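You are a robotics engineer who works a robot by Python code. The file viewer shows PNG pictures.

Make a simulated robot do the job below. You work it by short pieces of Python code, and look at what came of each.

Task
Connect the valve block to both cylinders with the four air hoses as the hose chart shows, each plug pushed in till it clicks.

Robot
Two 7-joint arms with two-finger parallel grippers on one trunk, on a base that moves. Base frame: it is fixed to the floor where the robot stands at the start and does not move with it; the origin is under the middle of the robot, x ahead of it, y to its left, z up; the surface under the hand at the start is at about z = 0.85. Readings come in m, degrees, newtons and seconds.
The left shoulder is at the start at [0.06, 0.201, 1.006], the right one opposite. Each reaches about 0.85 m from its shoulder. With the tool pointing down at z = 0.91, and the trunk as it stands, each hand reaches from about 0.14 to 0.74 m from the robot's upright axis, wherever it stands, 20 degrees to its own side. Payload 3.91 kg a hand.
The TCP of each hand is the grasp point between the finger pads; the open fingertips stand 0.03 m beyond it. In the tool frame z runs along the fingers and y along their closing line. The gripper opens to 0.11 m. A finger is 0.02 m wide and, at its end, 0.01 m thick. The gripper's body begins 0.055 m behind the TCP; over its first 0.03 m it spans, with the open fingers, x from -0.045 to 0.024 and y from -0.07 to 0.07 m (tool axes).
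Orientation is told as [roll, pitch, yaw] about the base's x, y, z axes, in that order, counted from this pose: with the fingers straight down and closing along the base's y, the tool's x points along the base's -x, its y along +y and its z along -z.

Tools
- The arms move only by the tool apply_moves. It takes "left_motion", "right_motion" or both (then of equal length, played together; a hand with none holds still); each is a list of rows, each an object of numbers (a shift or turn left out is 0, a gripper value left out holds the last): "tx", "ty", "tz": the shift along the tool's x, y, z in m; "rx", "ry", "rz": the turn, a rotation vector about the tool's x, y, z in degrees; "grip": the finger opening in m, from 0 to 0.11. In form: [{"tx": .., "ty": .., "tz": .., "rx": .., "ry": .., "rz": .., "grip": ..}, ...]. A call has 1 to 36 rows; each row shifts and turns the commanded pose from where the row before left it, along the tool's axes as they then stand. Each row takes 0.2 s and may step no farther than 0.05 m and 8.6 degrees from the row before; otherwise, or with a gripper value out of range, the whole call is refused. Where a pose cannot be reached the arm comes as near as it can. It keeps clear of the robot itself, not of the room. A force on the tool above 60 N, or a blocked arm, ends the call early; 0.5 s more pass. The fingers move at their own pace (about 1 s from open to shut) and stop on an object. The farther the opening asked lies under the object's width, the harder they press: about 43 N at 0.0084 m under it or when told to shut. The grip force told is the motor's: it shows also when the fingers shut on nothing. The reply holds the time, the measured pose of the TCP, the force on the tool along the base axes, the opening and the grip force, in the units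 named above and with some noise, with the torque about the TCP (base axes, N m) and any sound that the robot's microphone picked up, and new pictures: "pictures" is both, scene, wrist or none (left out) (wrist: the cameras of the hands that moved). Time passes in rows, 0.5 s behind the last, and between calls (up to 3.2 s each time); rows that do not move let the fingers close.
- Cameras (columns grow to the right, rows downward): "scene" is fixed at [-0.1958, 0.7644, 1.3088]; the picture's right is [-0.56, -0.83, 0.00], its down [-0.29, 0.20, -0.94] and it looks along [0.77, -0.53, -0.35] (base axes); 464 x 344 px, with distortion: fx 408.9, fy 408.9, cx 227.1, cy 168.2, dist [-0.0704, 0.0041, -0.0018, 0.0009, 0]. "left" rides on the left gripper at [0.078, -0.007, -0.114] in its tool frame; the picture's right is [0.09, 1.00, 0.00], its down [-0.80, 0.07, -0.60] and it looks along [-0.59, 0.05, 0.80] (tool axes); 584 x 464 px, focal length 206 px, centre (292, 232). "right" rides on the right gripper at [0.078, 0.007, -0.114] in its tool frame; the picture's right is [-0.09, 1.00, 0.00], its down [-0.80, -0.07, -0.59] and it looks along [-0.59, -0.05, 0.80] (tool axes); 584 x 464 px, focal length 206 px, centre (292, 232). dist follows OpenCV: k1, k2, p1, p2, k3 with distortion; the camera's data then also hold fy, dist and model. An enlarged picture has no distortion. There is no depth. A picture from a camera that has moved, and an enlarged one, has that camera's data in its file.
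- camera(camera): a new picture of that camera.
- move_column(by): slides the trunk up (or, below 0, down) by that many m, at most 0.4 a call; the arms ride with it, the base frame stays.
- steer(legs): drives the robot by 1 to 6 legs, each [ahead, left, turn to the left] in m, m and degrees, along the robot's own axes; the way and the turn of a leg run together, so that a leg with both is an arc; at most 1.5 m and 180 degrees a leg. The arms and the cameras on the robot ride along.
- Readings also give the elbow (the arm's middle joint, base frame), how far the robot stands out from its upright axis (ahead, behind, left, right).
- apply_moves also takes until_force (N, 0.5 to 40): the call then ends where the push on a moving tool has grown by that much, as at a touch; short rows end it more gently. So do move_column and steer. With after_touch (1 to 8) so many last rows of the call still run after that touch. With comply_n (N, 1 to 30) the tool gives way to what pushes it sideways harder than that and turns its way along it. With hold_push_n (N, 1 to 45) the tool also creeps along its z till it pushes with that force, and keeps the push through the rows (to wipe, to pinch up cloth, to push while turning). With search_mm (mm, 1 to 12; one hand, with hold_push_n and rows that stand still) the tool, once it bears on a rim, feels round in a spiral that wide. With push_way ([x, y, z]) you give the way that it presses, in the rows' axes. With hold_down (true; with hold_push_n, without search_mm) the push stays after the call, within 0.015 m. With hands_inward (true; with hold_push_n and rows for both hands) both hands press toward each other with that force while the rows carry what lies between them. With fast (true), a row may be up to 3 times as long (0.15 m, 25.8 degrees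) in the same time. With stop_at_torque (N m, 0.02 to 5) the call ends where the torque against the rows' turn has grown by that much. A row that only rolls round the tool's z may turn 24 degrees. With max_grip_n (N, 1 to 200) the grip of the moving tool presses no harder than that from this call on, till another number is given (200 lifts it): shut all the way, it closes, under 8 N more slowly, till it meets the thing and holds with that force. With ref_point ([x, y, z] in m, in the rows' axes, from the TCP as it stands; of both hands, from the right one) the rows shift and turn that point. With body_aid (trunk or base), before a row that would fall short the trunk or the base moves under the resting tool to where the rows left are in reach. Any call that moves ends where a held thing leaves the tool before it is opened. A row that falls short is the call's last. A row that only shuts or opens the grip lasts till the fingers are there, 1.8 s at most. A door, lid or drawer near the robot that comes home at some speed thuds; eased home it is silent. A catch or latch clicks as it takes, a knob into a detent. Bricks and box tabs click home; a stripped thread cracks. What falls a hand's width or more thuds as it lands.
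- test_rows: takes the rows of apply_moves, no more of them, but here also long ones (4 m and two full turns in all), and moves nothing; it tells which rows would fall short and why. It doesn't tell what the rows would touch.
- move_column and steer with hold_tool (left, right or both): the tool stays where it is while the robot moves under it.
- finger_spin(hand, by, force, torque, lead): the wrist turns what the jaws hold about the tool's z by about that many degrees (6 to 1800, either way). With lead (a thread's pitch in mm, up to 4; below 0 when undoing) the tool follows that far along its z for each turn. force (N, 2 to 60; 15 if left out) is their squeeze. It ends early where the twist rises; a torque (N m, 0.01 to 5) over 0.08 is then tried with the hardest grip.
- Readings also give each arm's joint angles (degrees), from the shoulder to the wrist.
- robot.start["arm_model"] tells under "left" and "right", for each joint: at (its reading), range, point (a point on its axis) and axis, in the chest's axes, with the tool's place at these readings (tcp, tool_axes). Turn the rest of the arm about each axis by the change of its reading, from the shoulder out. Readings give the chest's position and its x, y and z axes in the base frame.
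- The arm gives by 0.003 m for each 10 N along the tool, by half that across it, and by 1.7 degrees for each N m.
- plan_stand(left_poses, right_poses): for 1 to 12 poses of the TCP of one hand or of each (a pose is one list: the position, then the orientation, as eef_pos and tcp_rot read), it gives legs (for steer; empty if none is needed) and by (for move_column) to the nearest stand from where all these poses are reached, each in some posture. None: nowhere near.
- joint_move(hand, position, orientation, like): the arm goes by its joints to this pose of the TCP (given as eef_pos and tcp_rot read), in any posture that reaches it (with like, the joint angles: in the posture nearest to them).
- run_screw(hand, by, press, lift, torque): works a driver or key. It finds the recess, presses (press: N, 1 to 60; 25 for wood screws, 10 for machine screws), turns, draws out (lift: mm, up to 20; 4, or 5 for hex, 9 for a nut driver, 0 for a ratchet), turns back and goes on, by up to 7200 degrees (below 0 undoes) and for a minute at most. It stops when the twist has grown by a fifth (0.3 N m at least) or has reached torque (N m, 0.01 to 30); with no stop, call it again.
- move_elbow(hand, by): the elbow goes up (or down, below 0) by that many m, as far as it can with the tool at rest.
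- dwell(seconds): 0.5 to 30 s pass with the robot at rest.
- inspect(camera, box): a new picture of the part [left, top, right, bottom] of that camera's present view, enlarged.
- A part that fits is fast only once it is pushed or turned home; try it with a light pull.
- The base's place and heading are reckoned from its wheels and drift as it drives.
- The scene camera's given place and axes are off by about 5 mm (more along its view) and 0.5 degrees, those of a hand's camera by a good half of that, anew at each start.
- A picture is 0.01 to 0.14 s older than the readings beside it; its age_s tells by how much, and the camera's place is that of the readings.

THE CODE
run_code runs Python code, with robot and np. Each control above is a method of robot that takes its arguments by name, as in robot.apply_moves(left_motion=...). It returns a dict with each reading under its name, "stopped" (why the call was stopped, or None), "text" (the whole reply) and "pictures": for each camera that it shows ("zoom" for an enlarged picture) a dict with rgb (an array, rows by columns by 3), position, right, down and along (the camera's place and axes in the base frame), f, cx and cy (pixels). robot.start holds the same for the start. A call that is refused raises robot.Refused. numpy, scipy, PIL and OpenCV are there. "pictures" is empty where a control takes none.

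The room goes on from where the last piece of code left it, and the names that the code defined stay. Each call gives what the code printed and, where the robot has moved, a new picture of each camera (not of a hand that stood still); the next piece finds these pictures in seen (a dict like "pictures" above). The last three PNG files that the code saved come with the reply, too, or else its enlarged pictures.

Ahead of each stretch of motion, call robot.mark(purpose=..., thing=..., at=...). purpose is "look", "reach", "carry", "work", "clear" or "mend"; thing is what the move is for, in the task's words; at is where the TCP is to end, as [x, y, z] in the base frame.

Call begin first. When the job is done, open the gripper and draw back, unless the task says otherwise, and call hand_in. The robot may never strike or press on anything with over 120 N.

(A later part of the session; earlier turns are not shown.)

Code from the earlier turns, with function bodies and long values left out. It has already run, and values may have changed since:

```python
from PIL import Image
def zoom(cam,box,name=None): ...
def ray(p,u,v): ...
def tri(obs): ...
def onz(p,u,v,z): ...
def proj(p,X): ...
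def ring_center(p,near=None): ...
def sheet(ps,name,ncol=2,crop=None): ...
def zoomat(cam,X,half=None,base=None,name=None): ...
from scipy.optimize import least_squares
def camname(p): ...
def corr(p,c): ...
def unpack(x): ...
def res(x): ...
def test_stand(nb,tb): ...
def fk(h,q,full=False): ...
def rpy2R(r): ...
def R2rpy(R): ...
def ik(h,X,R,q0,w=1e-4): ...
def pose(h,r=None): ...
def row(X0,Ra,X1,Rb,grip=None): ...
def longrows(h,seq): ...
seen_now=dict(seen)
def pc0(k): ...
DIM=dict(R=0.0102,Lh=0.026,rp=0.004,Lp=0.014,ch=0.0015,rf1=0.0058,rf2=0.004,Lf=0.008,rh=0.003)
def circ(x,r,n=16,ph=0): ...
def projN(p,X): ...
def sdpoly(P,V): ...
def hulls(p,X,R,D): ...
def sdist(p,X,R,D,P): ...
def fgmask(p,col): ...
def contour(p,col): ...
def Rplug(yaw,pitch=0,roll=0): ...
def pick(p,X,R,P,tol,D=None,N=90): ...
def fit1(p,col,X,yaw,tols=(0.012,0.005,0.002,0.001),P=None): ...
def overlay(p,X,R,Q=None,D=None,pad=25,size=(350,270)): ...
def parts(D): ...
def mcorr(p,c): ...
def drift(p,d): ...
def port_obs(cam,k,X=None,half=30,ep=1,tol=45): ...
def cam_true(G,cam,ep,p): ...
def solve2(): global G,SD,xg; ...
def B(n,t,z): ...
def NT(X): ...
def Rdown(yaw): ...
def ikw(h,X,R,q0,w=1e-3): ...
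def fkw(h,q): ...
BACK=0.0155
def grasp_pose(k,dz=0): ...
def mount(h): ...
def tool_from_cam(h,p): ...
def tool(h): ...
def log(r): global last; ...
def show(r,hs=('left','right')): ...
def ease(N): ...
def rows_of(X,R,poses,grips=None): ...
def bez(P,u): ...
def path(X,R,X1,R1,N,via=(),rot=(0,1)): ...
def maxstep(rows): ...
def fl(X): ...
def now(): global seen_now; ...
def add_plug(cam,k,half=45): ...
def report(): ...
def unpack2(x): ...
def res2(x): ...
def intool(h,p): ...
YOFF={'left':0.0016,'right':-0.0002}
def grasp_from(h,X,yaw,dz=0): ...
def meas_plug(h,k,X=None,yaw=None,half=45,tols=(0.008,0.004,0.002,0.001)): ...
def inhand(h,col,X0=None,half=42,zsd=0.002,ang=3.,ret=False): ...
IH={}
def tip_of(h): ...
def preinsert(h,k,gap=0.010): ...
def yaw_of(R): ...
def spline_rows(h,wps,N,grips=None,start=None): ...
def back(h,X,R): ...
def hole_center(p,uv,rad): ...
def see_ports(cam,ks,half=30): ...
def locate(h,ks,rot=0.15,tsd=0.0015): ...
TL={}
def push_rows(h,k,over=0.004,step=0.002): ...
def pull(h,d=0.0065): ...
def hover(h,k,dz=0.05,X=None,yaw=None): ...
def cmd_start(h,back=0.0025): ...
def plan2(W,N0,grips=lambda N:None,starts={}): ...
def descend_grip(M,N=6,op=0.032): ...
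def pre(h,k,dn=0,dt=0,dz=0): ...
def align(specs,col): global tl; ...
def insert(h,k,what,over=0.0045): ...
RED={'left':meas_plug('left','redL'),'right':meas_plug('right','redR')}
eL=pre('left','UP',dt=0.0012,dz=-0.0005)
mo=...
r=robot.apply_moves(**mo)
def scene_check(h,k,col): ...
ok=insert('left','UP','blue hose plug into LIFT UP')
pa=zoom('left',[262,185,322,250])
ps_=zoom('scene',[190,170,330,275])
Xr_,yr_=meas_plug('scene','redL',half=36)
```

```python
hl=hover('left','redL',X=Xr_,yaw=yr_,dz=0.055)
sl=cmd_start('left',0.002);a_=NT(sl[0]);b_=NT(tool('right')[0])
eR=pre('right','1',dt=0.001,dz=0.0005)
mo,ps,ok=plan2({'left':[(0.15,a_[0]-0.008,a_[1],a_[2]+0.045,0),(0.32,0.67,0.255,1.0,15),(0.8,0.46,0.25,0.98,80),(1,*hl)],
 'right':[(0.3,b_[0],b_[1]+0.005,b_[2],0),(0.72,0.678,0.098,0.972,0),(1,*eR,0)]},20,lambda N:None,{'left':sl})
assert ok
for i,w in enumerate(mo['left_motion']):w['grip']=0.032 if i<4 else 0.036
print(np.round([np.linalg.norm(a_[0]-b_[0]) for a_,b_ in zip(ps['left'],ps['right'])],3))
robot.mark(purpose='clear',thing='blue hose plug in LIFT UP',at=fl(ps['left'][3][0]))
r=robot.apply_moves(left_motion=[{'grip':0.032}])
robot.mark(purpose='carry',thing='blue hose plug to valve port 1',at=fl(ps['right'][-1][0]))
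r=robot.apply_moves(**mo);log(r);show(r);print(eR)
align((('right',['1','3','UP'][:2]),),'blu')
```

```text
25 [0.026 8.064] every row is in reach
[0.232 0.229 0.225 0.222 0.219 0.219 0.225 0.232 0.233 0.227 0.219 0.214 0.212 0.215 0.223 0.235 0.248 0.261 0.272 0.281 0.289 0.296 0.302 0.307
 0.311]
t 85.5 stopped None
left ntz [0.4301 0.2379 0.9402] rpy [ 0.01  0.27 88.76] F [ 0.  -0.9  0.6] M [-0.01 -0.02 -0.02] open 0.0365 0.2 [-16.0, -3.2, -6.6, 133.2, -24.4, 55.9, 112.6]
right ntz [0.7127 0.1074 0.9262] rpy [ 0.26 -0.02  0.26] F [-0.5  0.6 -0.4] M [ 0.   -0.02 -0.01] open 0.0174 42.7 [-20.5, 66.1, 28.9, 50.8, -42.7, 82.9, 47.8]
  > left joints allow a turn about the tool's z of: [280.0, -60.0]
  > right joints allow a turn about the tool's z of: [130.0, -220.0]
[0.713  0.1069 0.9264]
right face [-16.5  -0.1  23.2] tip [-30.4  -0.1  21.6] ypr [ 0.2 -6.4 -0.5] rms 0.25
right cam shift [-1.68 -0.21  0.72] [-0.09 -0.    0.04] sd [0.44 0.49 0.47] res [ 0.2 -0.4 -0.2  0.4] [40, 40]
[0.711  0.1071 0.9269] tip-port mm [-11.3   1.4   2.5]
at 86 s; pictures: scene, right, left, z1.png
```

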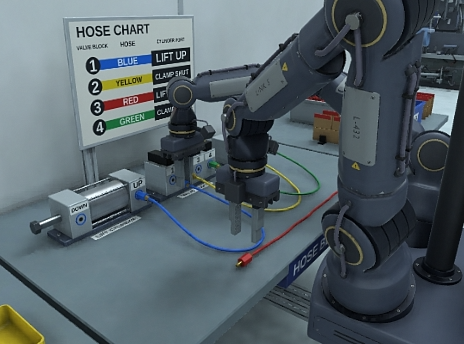

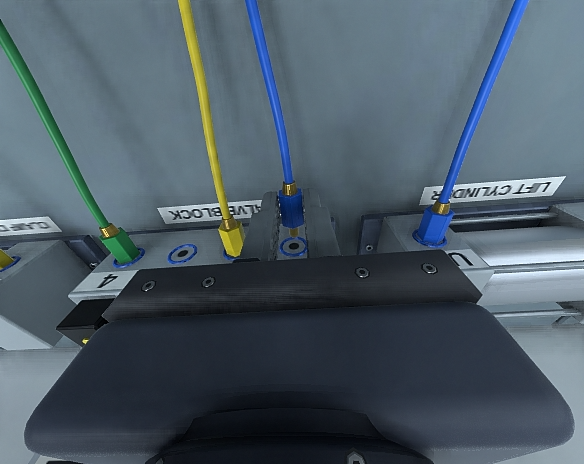

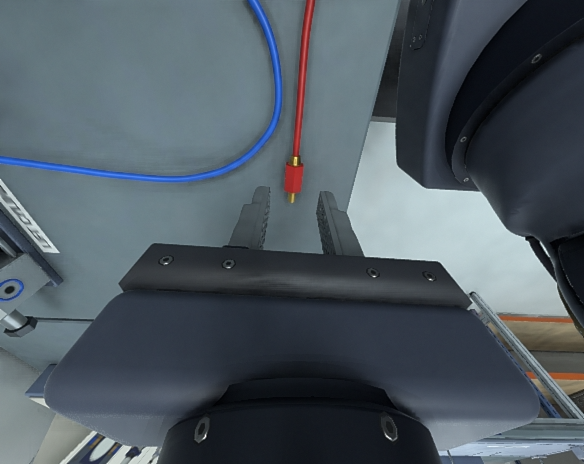

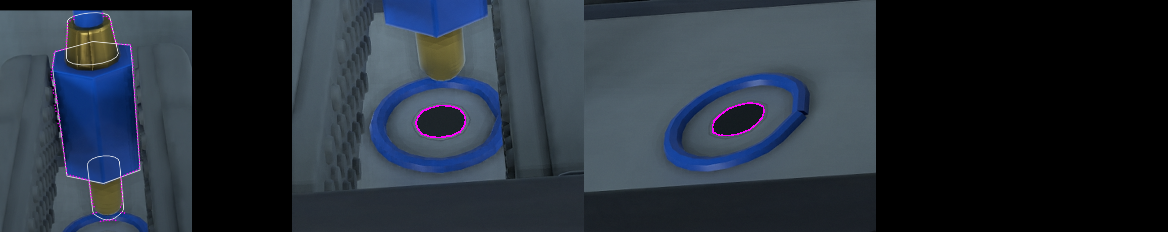

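```python
tl=[]
for ang,zs in((2,0.001),(8,0.001),(8,0.004)): Xi=inhand('right','blu',IH['right'][0],zsd=zs,ang=ang)
p=zoom('right',[250,178,334,245]);sheet(tl[1:]+[p],'z2.png',3)
scene_check('right','1','blu')
```

```text
right face [-16.5  -0.1  23.1] tip [-30.4  -0.   21.5] ypr [ 0.2 -6.6 -0.5] rms 0.24
right face [-16.5  -0.1  23.1] tip [-30.4  -0.   21.3] ypr [ 0.3 -7.6 -0.6] rms 0.21
right face [-16.5  -0.1  23.1] tip [-30.4  -0.   21.2] ypr [ 0.3 -7.5 -0.6] rms 0.21
px/mm 3.0283615931690027 hole [187.2693 128.9707] [186.8804 129.4084]
at 86 s; pictures: z2.png, z1.png
```

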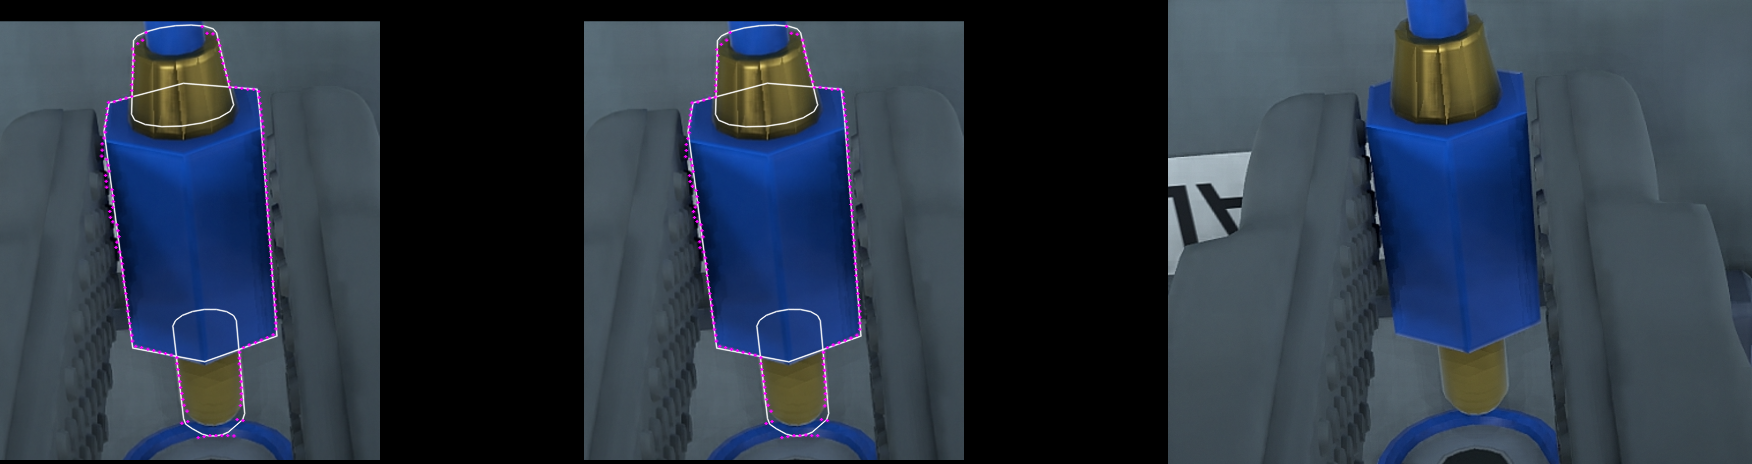

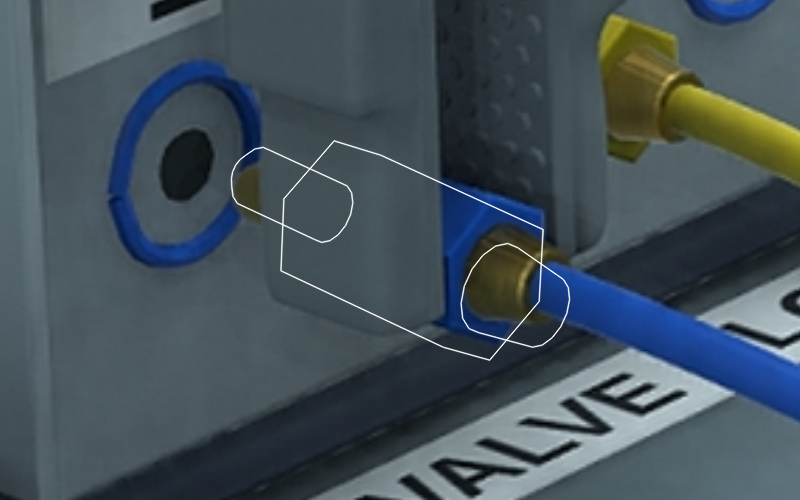

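```python
_contour=contour
def contour(p,col):
    P=_contour(p,col)
    if col=='blu' and CUT[0]: 
        v=(P[:,1]-p['cy'])/p['f']*206.4+232;P=P[v<233]
    return P
CUT=[True];tl=[]
IH['right']=inhand('right','blu',[-0.0157,0,0.0232],zsd=0.001,ang=2)
X,R=TL['right'];print(np.round(NT(X+R@tip_of('right')-G['port']['1'])*1000,1))
sheet(tl,'z2.png',1);scene_check('right','1','blu')
```

```text
right face [-16.3  -0.1  24.2] tip [-30.3  -0.2  24.4] ypr [-0.1  0.7 -0.3] rms 0.13
[-11.4   1.3  -0.2]
px/mm 3.0275473604783847 hole [187.2693 128.9707] [186.8804 129.4084]
at 86 s; pictures: z2.png, z1.png
```

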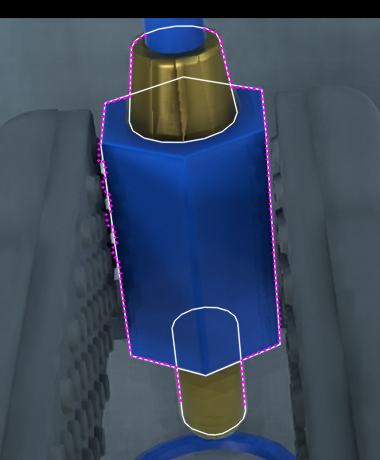

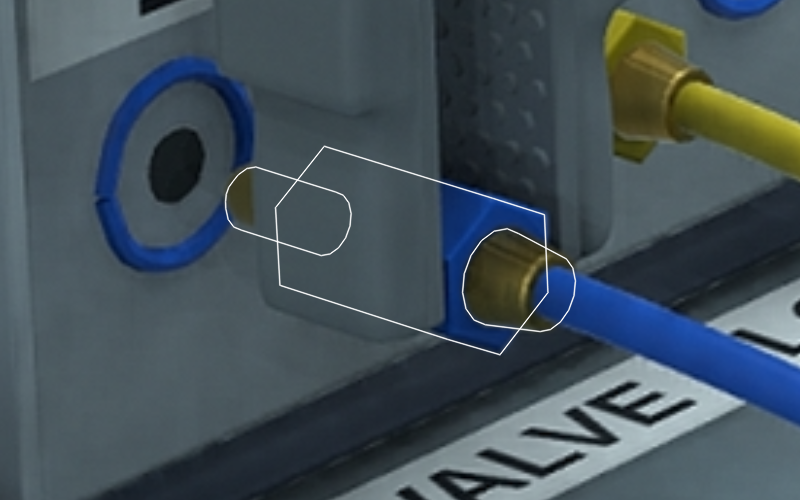

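```python
CUT[0]=False
ok=insert('right','1','blue hose plug into valve port 1');print(ok)
now();pa=zoom('right',[262,185,322,250]);ps_=zoom('scene',[190,150,340,275]);sheet([pa,ps_],'z1.png')
tl=[];ML=meas_plug('left','redL');sheet(tl,'z2.png',1)
Image.fromarray(seen_now['left']['rgb']).save('z2.png')
```

```text
t 88.8 stopped None
right ntz [0.7376 0.1063 0.9265] rpy [0.05 1.03 0.36] F [-12.8  -2.7  -1.2] M [-0.09  0.32 -0.02] open 0.0174 43.4 [-21.7, 71.3, 28.1, 38.7, -42.4, 88.1, 42.1]
  > right joints allow a turn about the tool's z of: [140.0, -220.0]
  > heard: snap
t 89.8 stopped None
right ntz [0.7378 0.1063 0.9252] rpy [ 0.14 -0.26  0.21] F [ 5.4 -0.2 -2.4] M [ 0.01 -0.03  0.01] open 0.0174 43.5 [-20.6, 70.2, 30.3, 42.2, -44.9, 86.1, 44.2]
  > right joints allow a turn about the tool's z of: [140.0, -220.0]
True
left redL [0.4297 0.2515 0.862 ] shift [1.6 0.1 0. ] 88.8 0.13 90
at 90 s; pictures: scene, right, z1.png, z2.png
```

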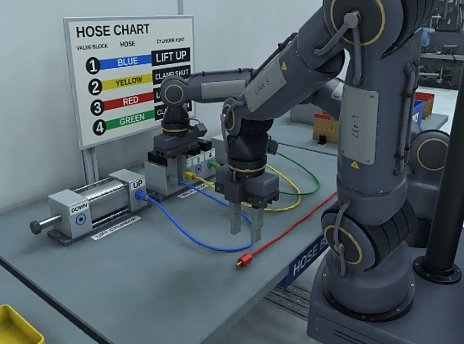

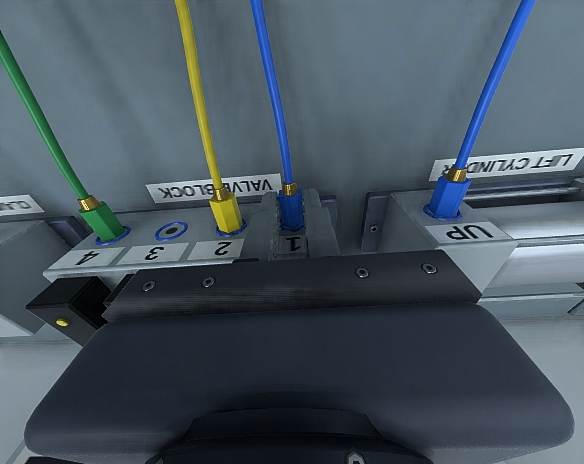

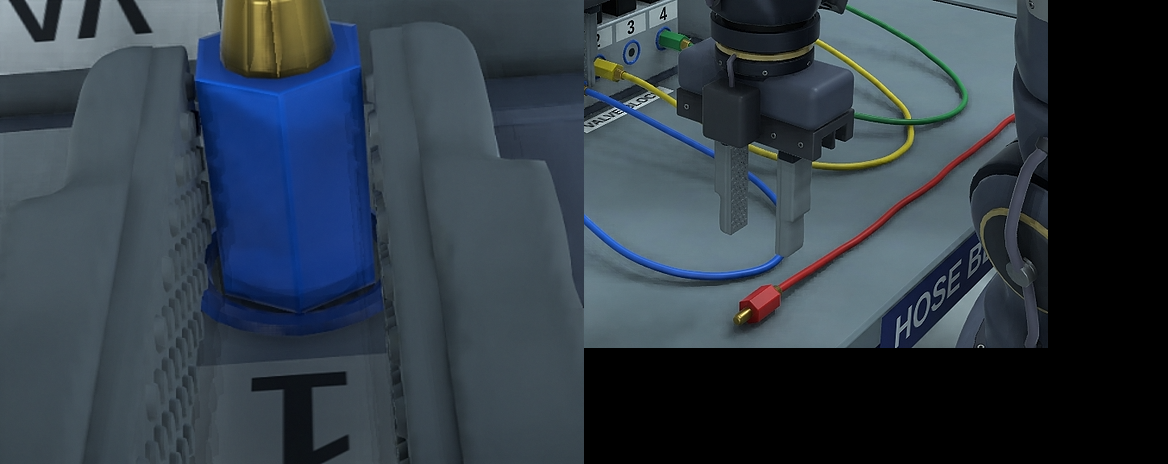

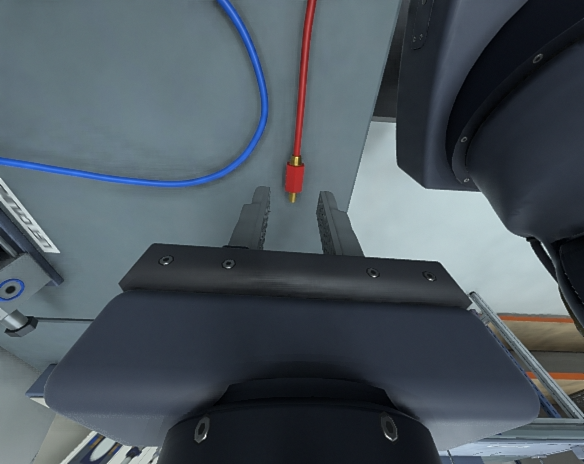

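```python
hr=hover('right','redR',X=RED['right'][0],yaw=RED['right'][1])
sr=cmd_start('right',0.002);b_=NT(sr[0])
mo,ps,ok=plan2({'right':[(0.14,b_[0]-0.008,b_[1],b_[2]+0.048,0),(0.28,0.675,0.04,1.005,-12),(0.8,0.445,-0.375,0.985,-80),(1,*hr)]},20,lambda N:[0.031]*4+[0.036]*(N-4),{'right':sr})
assert ok
robot.mark(purpose='clear',thing='blue hose plug in valve port 1',at=fl(ps['right'][3][0]))
r=robot.apply_moves(right_motion=[{'grip':0.031}])
robot.mark(purpose='reach',thing='red hose, right plug',at=fl(ps['right'][-1][0]))
r=robot.apply_moves(**mo);log(r);show(r)
now();tl=[]
M={'left':meas_plug('left','redL'),'right':meas_plug('right','redR')}
sheet(tl,'z1.png')
q=cam_true(G,'left',1,seen_now['left'])
for uv in((265,110),(255,140),(240,162),(215,176)):print(NT(onz(q,*uv,G['zp']-0.004)))
```

```text
30 [0.0464 6.3529] every row is in reach
t 98.3 stopped None
left ntz [0.4289 0.236  0.9397] rpy [ 0.1   0.24 88.89] F [-0.2  0.2  0.7] M [-0.02  0.03  0.02] open 0.0365 0.2 [-15.9, -2.8, -6.8, 133.2, -24.5, 55.4, 112.6]
right ntz [ 0.4162 -0.4169  0.937 ] rpy [  0.08   0.38 -91.56] F [-0.1 -0.9  0.4] M [ 0.   -0.03 -0.02] open 0.0363 0.1 [36.7, -2.8, -4.7, 117.2, -18.5, 53.5, 59.8]
  > right joints allow a turn about the tool's z of: [110.0, -230.0]
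left redL [0.4279 0.25   0.862 ] shift [-0.3 -1.4  0. ] 88.9 0.12 90
right redR [ 0.4148 -0.4316  0.862 ] shift [1.5 0.5 0. ] -91.7 0.12 90
[0.455 0.182 0.858]
[0.4641 0.2058 0.858 ]
[0.4791 0.2263 0.858 ]
[0.5049 0.2418 0.858 ]
at 98 s; pictures: scene, right, z1.png
```

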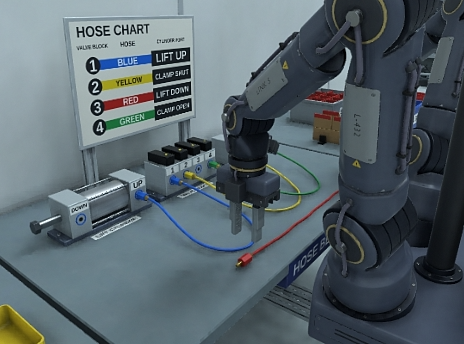

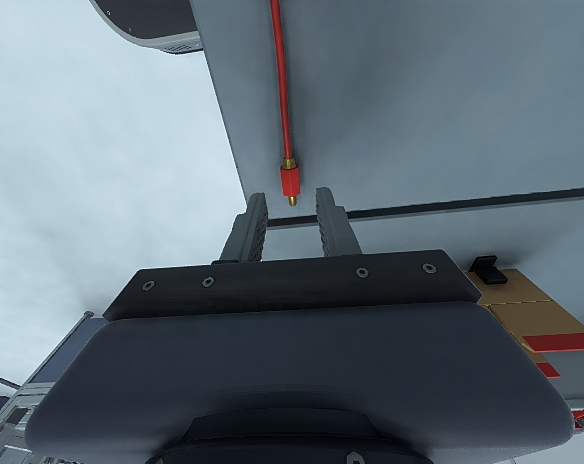

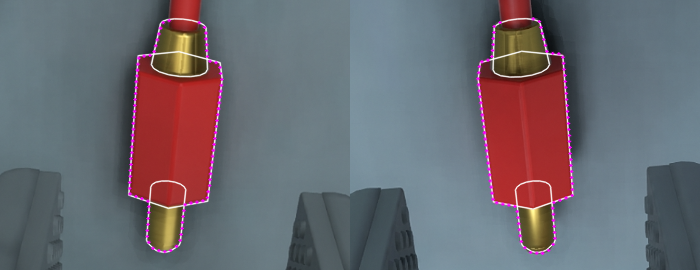

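```python
mo,Xg=descend_grip(M,op=0.033)
print(robot.test_rows(**mo)['text'])
robot.mark(purpose='reach',thing='red hose, both plugs',at=fl(Xg))
r=robot.apply_moves(**mo);log(r);show(r)
now();tl=[]
for h in('left','right'): IH[h]=inhand(h,'red',[-BACK,YOFF[h],0.024],zsd=0.002)
sheet(tl,'z1.png')
```

```text
left [0.4288 0.2345 0.8857] (np.float64(0.011450809849133053), np.float64(0.07652384382720417))
right [ 0.4155 -0.4161  0.8857] (np.float64(0.010875490146964767), np.float64(0.12036899405436371))
every row is in reach
t 101.3 stopped None
left ntz [0.4309 0.2348 0.8866] rpy [-0.33 -0.21 88.76] F [-0.3 -1.2  4.8] M [-0.01  0.01  0.02] open 0.0174 43.6 [-13.3, 6.2, -9.1, 138.0, -30.0, 41.1, 116.2]
right ntz [ 0.4167 -0.4147  0.8838] rpy [ -0.13  -0.1  -91.53] F [-0.3  1.  -0.8] M [ 0.02 -0.01 -0.01] open 0.0173 42.9 [37.8, 3.8, -6.2, 121.2, -21.1, 42.7, 61.9]
  > left joints allow a turn about the tool's z of: [290.0, -60.0]
  > right joints allow a turn about the tool's z of: [110.0, -230.0]
left face [-15.8   1.1  25. ] tip [-29.9   1.   25.1] ypr [-0.5  0.6  1.8] rms 0.24
right face [-15.1  -0.1  21.1] tip [-29.1  -0.   21.2] ypr [0.1 0.3 2.8] rms 0.25
at 101 s; pictures: scene, right, left, z1.png
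```

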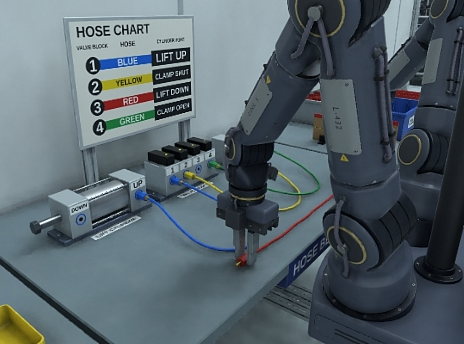

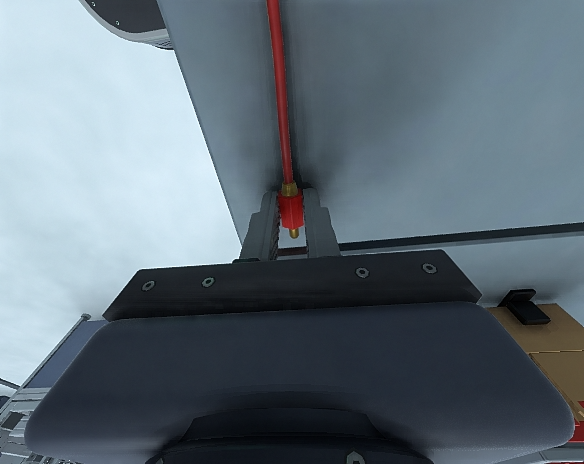

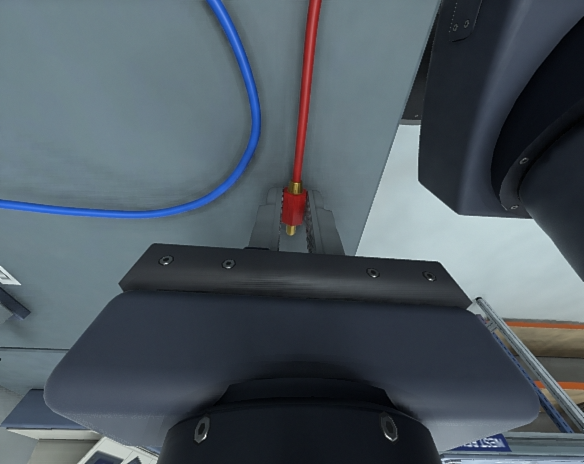

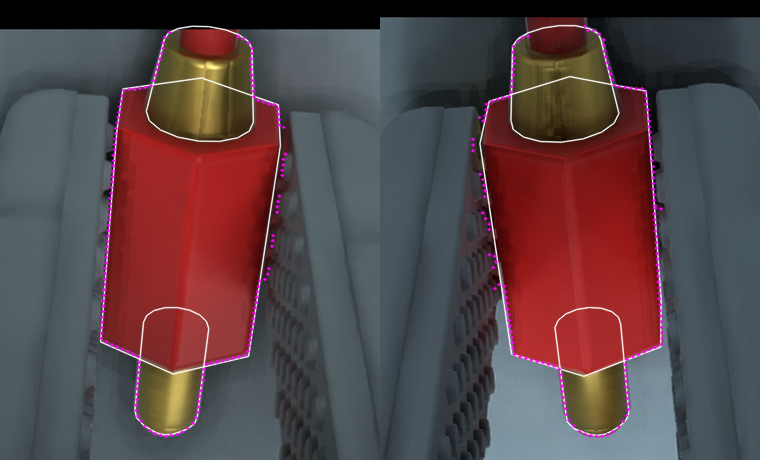

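```python
IH['right']=(np.array([-0.0158,-0.0001,0.0225]),IH['right'][1])
eL=pre('left','DOWN',dt=0.002,dz=-0.001);eR=pre('right','3',dt=0.0,dz=0.0005)
mo,ps,ok=plan2({'left':[(0.18,0.435,0.24,1.0,72),(0.42,0.49,0.31,1.11,35),(0.64,0.585,0.375,1.10,5),(0.87,0.675,eL[1],0.96,0),(1,*eL,0)],
 'right':[(0.18,0.422,-0.365,1.0,-76),(0.42,0.485,-0.16,1.11,-38),(0.64,0.585,-0.01,1.10,-5),(0.87,0.677,eR[1],0.965,0),(1,*eR,0)]},26)
print(np.round([np.linalg.norm(back('left',*a_)-back('right',*b_)) for a_,b_ in zip(ps['left'],ps['right'])],3),np.linalg.norm(back('left',*tool('left'))-back('right',*tool('right'))))
assert ok
robot.mark(purpose='carry',thing='red hose to LIFT DOWN and valve port 3',at=fl(ps['left'][-1][0]))
r=robot.apply_moves(**mo);log(r);show(r);print(eL,eR)
align((('left',['DOWN']),('right',['3'])),'red')
```

```text
30 [0.046  7.7216] every row is in reach
[0.613 0.61  0.606 0.599 0.591 0.581 0.569 0.555 0.536 0.514 0.491 0.47  0.451 0.435 0.418 0.404 0.392 0.385 0.382 0.381 0.379 0.378 0.378 0.377
 0.377 0.377 0.377 0.377 0.377 0.377] 0.6139004607432759
t 108.4 stopped None
left ntz [0.7117 0.3825 0.9255] rpy [ 0.19 -0.04  0.46] F [ 0.1  0.9 -0.1] M [-0.04 -0.01  0.  ] open 0.0173 43.7 [1.4, 39.9, -18.6, 68.0, -8.2, 68.1, -12.6]
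right ntz [0.7125 0.0036 0.9269] rpy [ 0.19 -0.16 -0.1 ] F [ 0.2  0.4 -0.3] M [-0.03 -0.02 -0.01] open 0.0173 42.6 [-5.3, 56.8, 35.6, 66.6, -47.6, 79.5, 46.0]
  > left joints allow a turn about the tool's z of: [180.0, -220.0]
  > right joints allow a turn about the tool's z of: [180.0, -220.0]
[0.713  0.3813 0.9269] [0.7128 0.006  0.9258]
left face [-17.    1.3  26.9] tip [-31.1   1.3  26.8] ypr [-0.1 -0.6  1.7] rms 0.13
left cam shift [ 0.95 -1.23  0.73] [-0.02 -0.04 -0.03] sd [0.97 0.57 1.19] res [-0.1  0.1] [39]
[0.7127 0.3812 0.9263] tip-port mm [-9.1  2.5 -3.2]
right face [-15.8  -0.2  22.2] tip [-29.8  -0.3  22.1] ypr [-0.3 -0.4  0.2] rms 0.11
right cam shift [-0.3  -0.08 -0.25] [-0.01  0.01 -0.  ] sd [1.   0.53 1.18] res [-0. -0.] [41]
[0.7121 0.0035 0.9266] tip-port mm [-10.7  -2.6   1.9]
at 108 s; pictures: scene, right, left, z1.png
```

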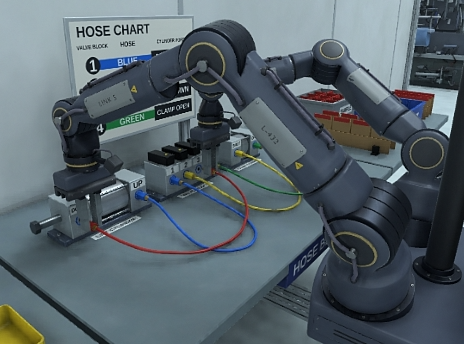

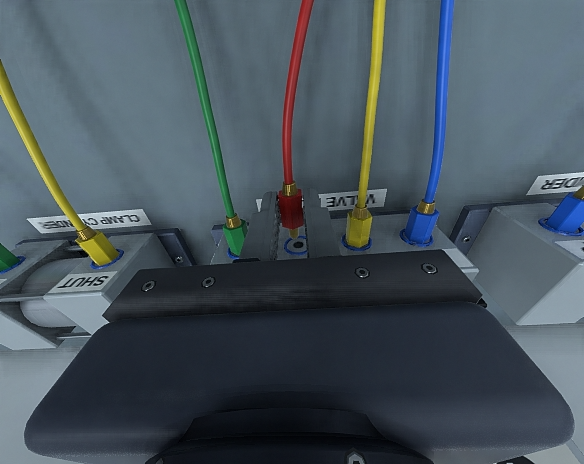

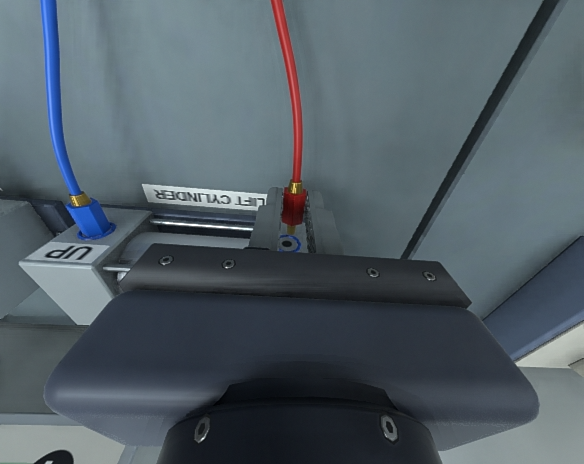

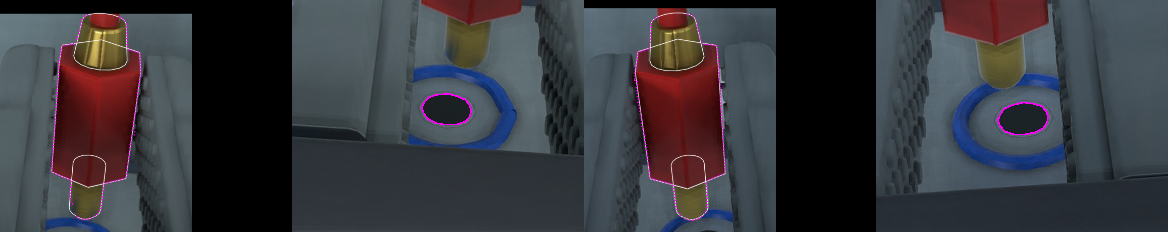

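```python
ims=[]
def scene_refine(h,k,col):
    p=zoomat('scene',G['port'][k]-G['nv']*0.02,30);q=dict(cam_true(G,'scene',1,p));X,R=TL[h]
    Xp,Rp=X+R@IH[h][0],R@IH[h][1]
    s=q['f']/((Xp-q['position'])@q['along']);uv=proj(q,G['port'][k]);o=hole_center(p,uv,0.0048*s)
    print('px/mm',s/1000,'hole',None if o is None else (o[0],o[1].sum()/s**2*1e6),uv)
    if o is not None and np.linalg.norm(o[0]-uv)<3:q['cx']+=o[0][0]-uv[0];q['cy']+=o[0][1]-uv[1]
    d=G['port'][k]-cam_true(G,h,1,seen_now[h])['position'];d/=np.linalg.norm(d)
    P=contour(p,col);v=np.zeros(1)
    for tol in(0.003,0.0015,0.001):
        Q,s=pick(q,Xp+v[0]*d,Rp,P,tol)
        v=least_squares(lambda w:sdist(q,Xp+w[0]*d,Rp,DIM,Q)/s/0.0003,v,loss='cauchy',x_scale=0.001).x
    print(h,'along ray mm',v*1000,'tip-port',np.round(NT(X+v[0]*d+R@tip_of(h)-G['port'][k])*1000,1))
    ims.append(overlay(q,Xp+v[0]*d,Rp,Q,size=(700,460),pad=50));return X+v[0]*d,R
TLn={h:scene_refine(h,k,'red') for h,k in(('left','DOWN'),('right','3'))}
sheet(ims,'z1.png')
```

```text
px/mm 3.6288802324174565 hole (array([193.5161, 118.0887]), np.float64(9.416216063018828)) [204.8063 113.972 ]
left along ray mm [-3.3514] tip-port [-11.2   2.4  -0.7]
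px/mm 2.828314538495544 hole (array([185.9575, 132.0523]), np.float64(38.253045283500946)) [185.5309 132.5087]
right along ray mm [-1.8631] tip-port [-11.9  -2.6   3.3]
at 108 s; pictures: z1.png
```

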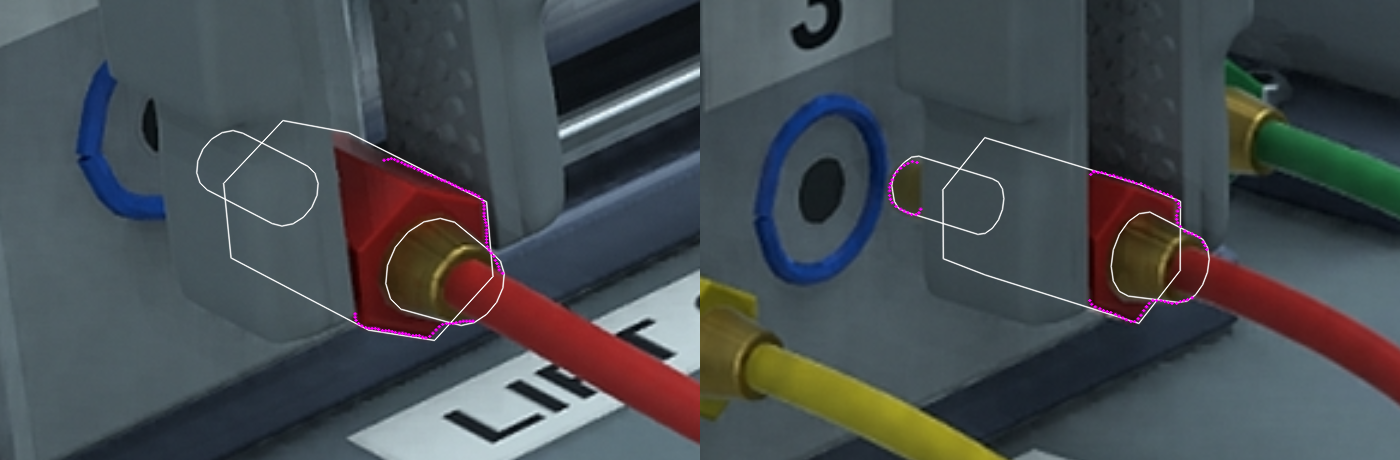

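```python
TL.update(TLn)
ok=insert('left','DOWN','red hose plug into LIFT DOWN')
if ok: ok=insert('right','3','red hose plug into valve port 3')
print(ok)
now();pa=zoom('left',[262,185,322,250]);pb=zoom('right',[262,185,322,250]);sheet([pa,pb],'z1.png')
```

```text
t 111.6 stopped None
left ntz [0.7373 0.38   0.9268] rpy [0.09 0.97 0.3 ] F [-14.3  -0.7   2.5] M [0.   0.26 0.  ] open 0.0173 43.2 [2.1, 45.2, -17.9, 58.6, -7.5, 73.4, -12.4]
  > left joints allow a turn about the tool's z of: [170.0, -210.0]
  > heard: snap
t 112.7 stopped None
left ntz [0.7374 0.3802 0.9271] rpy [ 0.16 -0.41  0.33] F [ 5.7  0.6 -1.1] M [ 0.03 -0.08  0.05] open 0.0173 42.7 [1.9, 43.8, -17.9, 61.1, -7.6, 71.0, -12.4]
  > left joints allow a turn about the tool's z of: [170.0, -210.0]
t 115.8 stopped None
right ntz [0.7399 0.0055 0.9252] rpy [-0.32  0.73  0.  ] F [-15.5  -3.3   4. ] M [-0.03  0.23 -0.04] open 0.0173 43.1 [-7.3, 61.4, 34.4, 56.9, -47.6, 83.3, 41.7]
  > right joints allow a turn about the tool's z of: [140.0, -220.0]
  > heard: snap
t 116.9 stopped None
right ntz [0.7381 0.0052 0.9249] rpy [-0.08 -0.45 -0.12] F [ 4.9 -0.2  1.3] M [-0.01 -0.14  0.01] open 0.0173 43.2 [-6.3, 60.5, 35.8, 59.2, -49.2, 81.9, 43.2]
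  > right joints allow a turn about the tool's z of: [140.0, -220.0]
True
at 117 s; pictures: scene, right, left, z1.png
```

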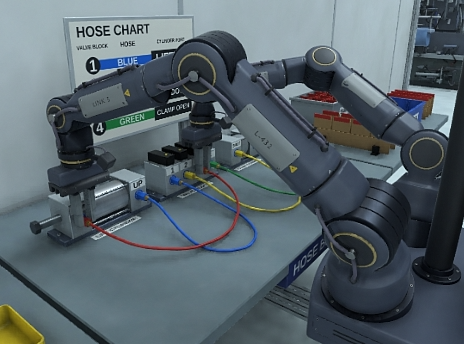

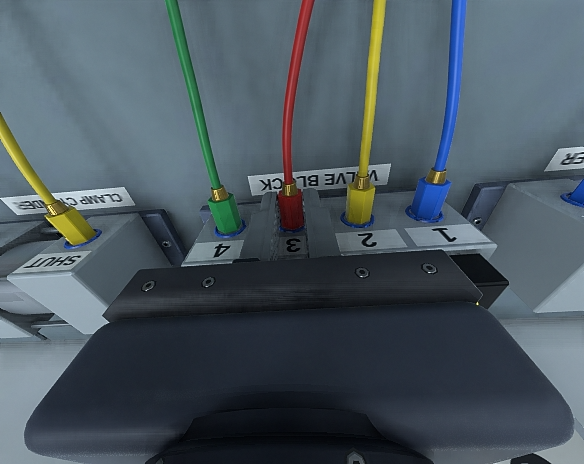

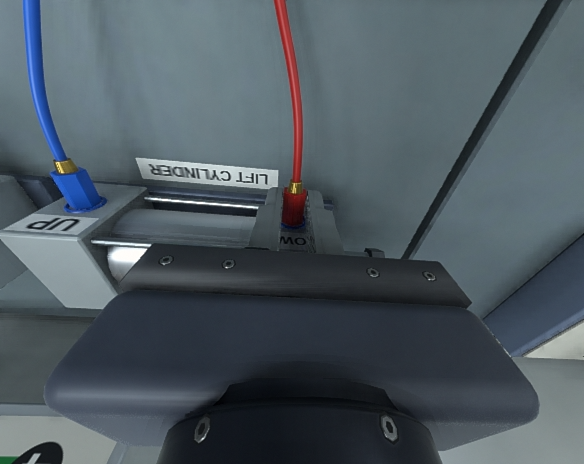

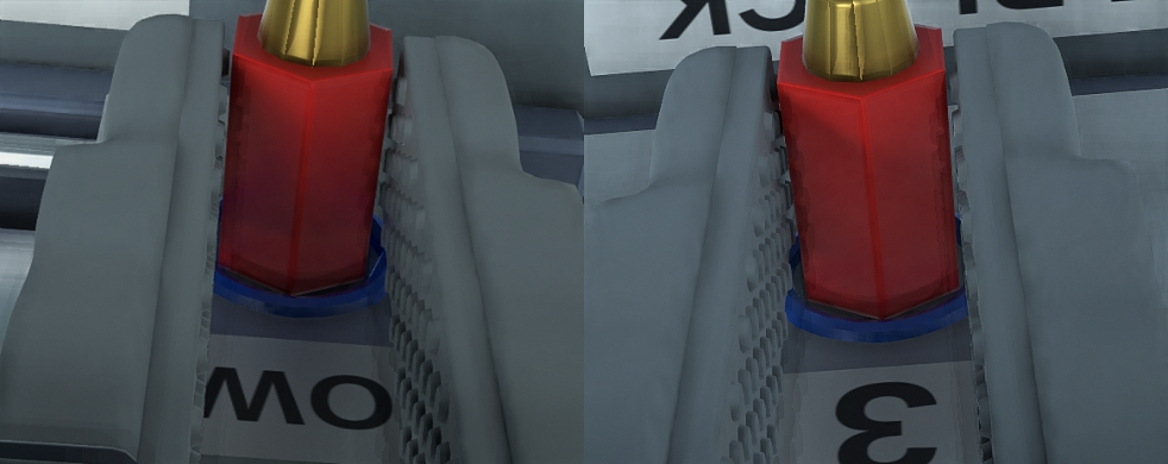

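```python
sl=cmd_start('left',0.002);sr=cmd_start('right',0.002);a_=NT(sl[0]);b_=NT(sr[0])
mo,ps,ok=plan2({'left':[(0.3,a_[0]-0.008,a_[1],a_[2]+0.055,0),(1,0.58,0.34,1.13,0)],
 'right':[(0.3,b_[0]-0.008,b_[1],b_[2]+0.055,0),(1,0.58,-0.08,1.13,0)]},12,lambda N:[0.031]*5+[0.11]*(N-5),{'left':sl,'right':sr})
assert ok
robot.mark(purpose='clear',thing='red hose',at=fl(ps['left'][-1][0]))
r=robot.apply_moves(left_motion=[{'grip':0.031}]+mo['left_motion'],right_motion=[{'grip':0.031}]+mo['right_motion']);log(r);show(r)
now()
sheet([zoom('scene',[45,165,165,255]),zoom('scene',[150,135,230,195]),zoom('scene',[205,120,285,180]),zoom('scene',[40,110,340,290])],'z1.png')
```

```text
12 [0.0351 0.1061] every row is in reach
t 121.2 stopped None
left ntz [0.5779 0.3395 1.1296] rpy [ 0.14  0.24 -0.05] F [0.2 0.  1.2] M [-0.02 -0.    0.02] open 0.1099 0.1 [-15.3, 9.9, -17.4, 77.3, -17.3, 92.5, -3.2]
right ntz [ 0.5793 -0.0796  1.1288] rpy [-0.2  -0.18 -0.11] F [ 0.1 -0.3 -0.1] M [ 0.01  0.04 -0.02] open 0.1098 0.1 [2.1, 23.8, 45.8, 79.4, -31.9, 97.4, 43.3]
  > left joints allow a turn about the tool's z of: [170.0, -180.0]
  > right joints allow a turn about the tool's z of: [140.0, -230.0]
at 121 s; pictures: scene, right, left, z1.png
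```

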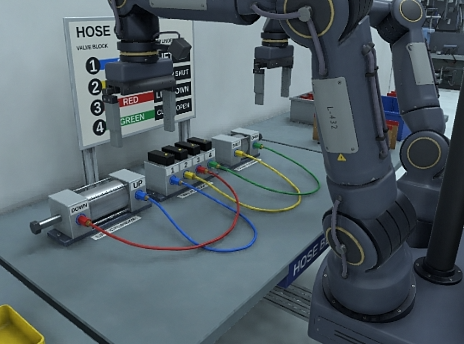

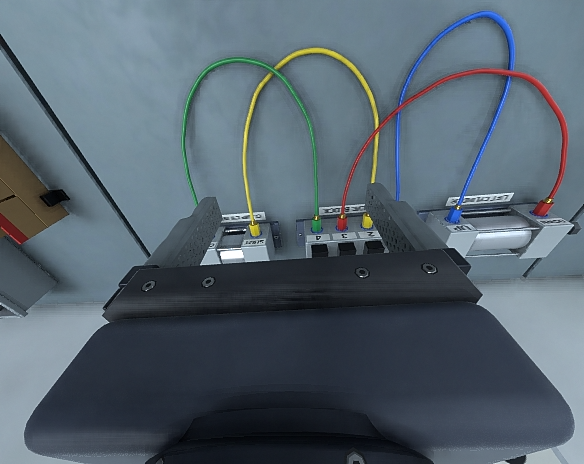

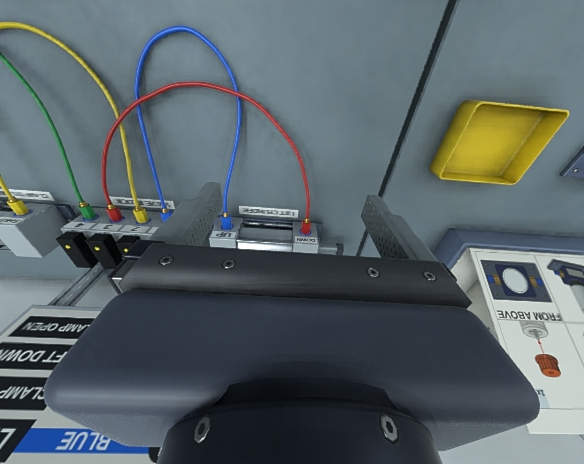

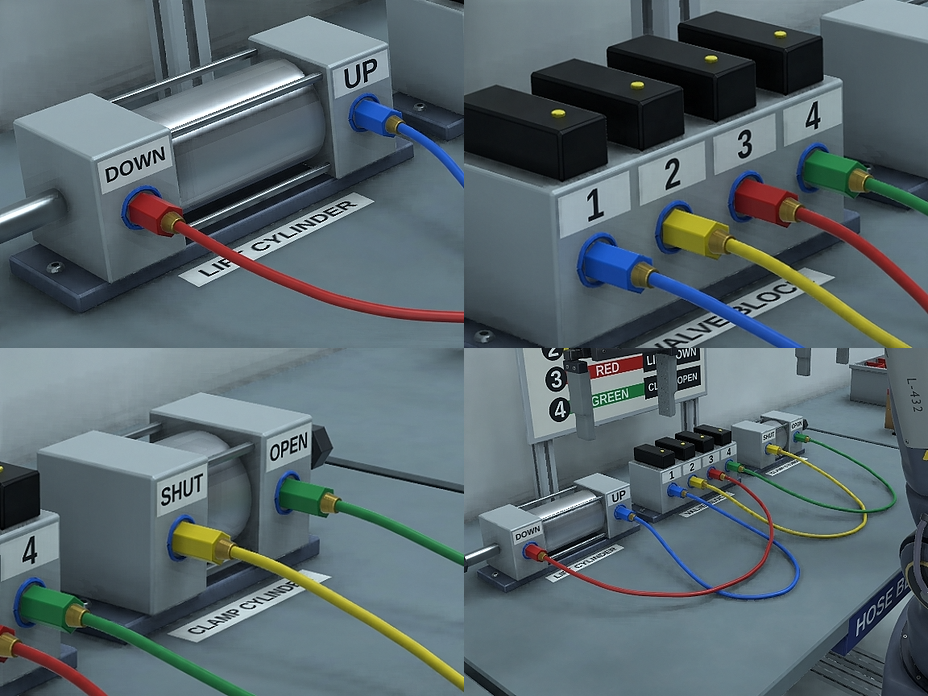

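Request:
hand_in()

```text
Handed in.
```

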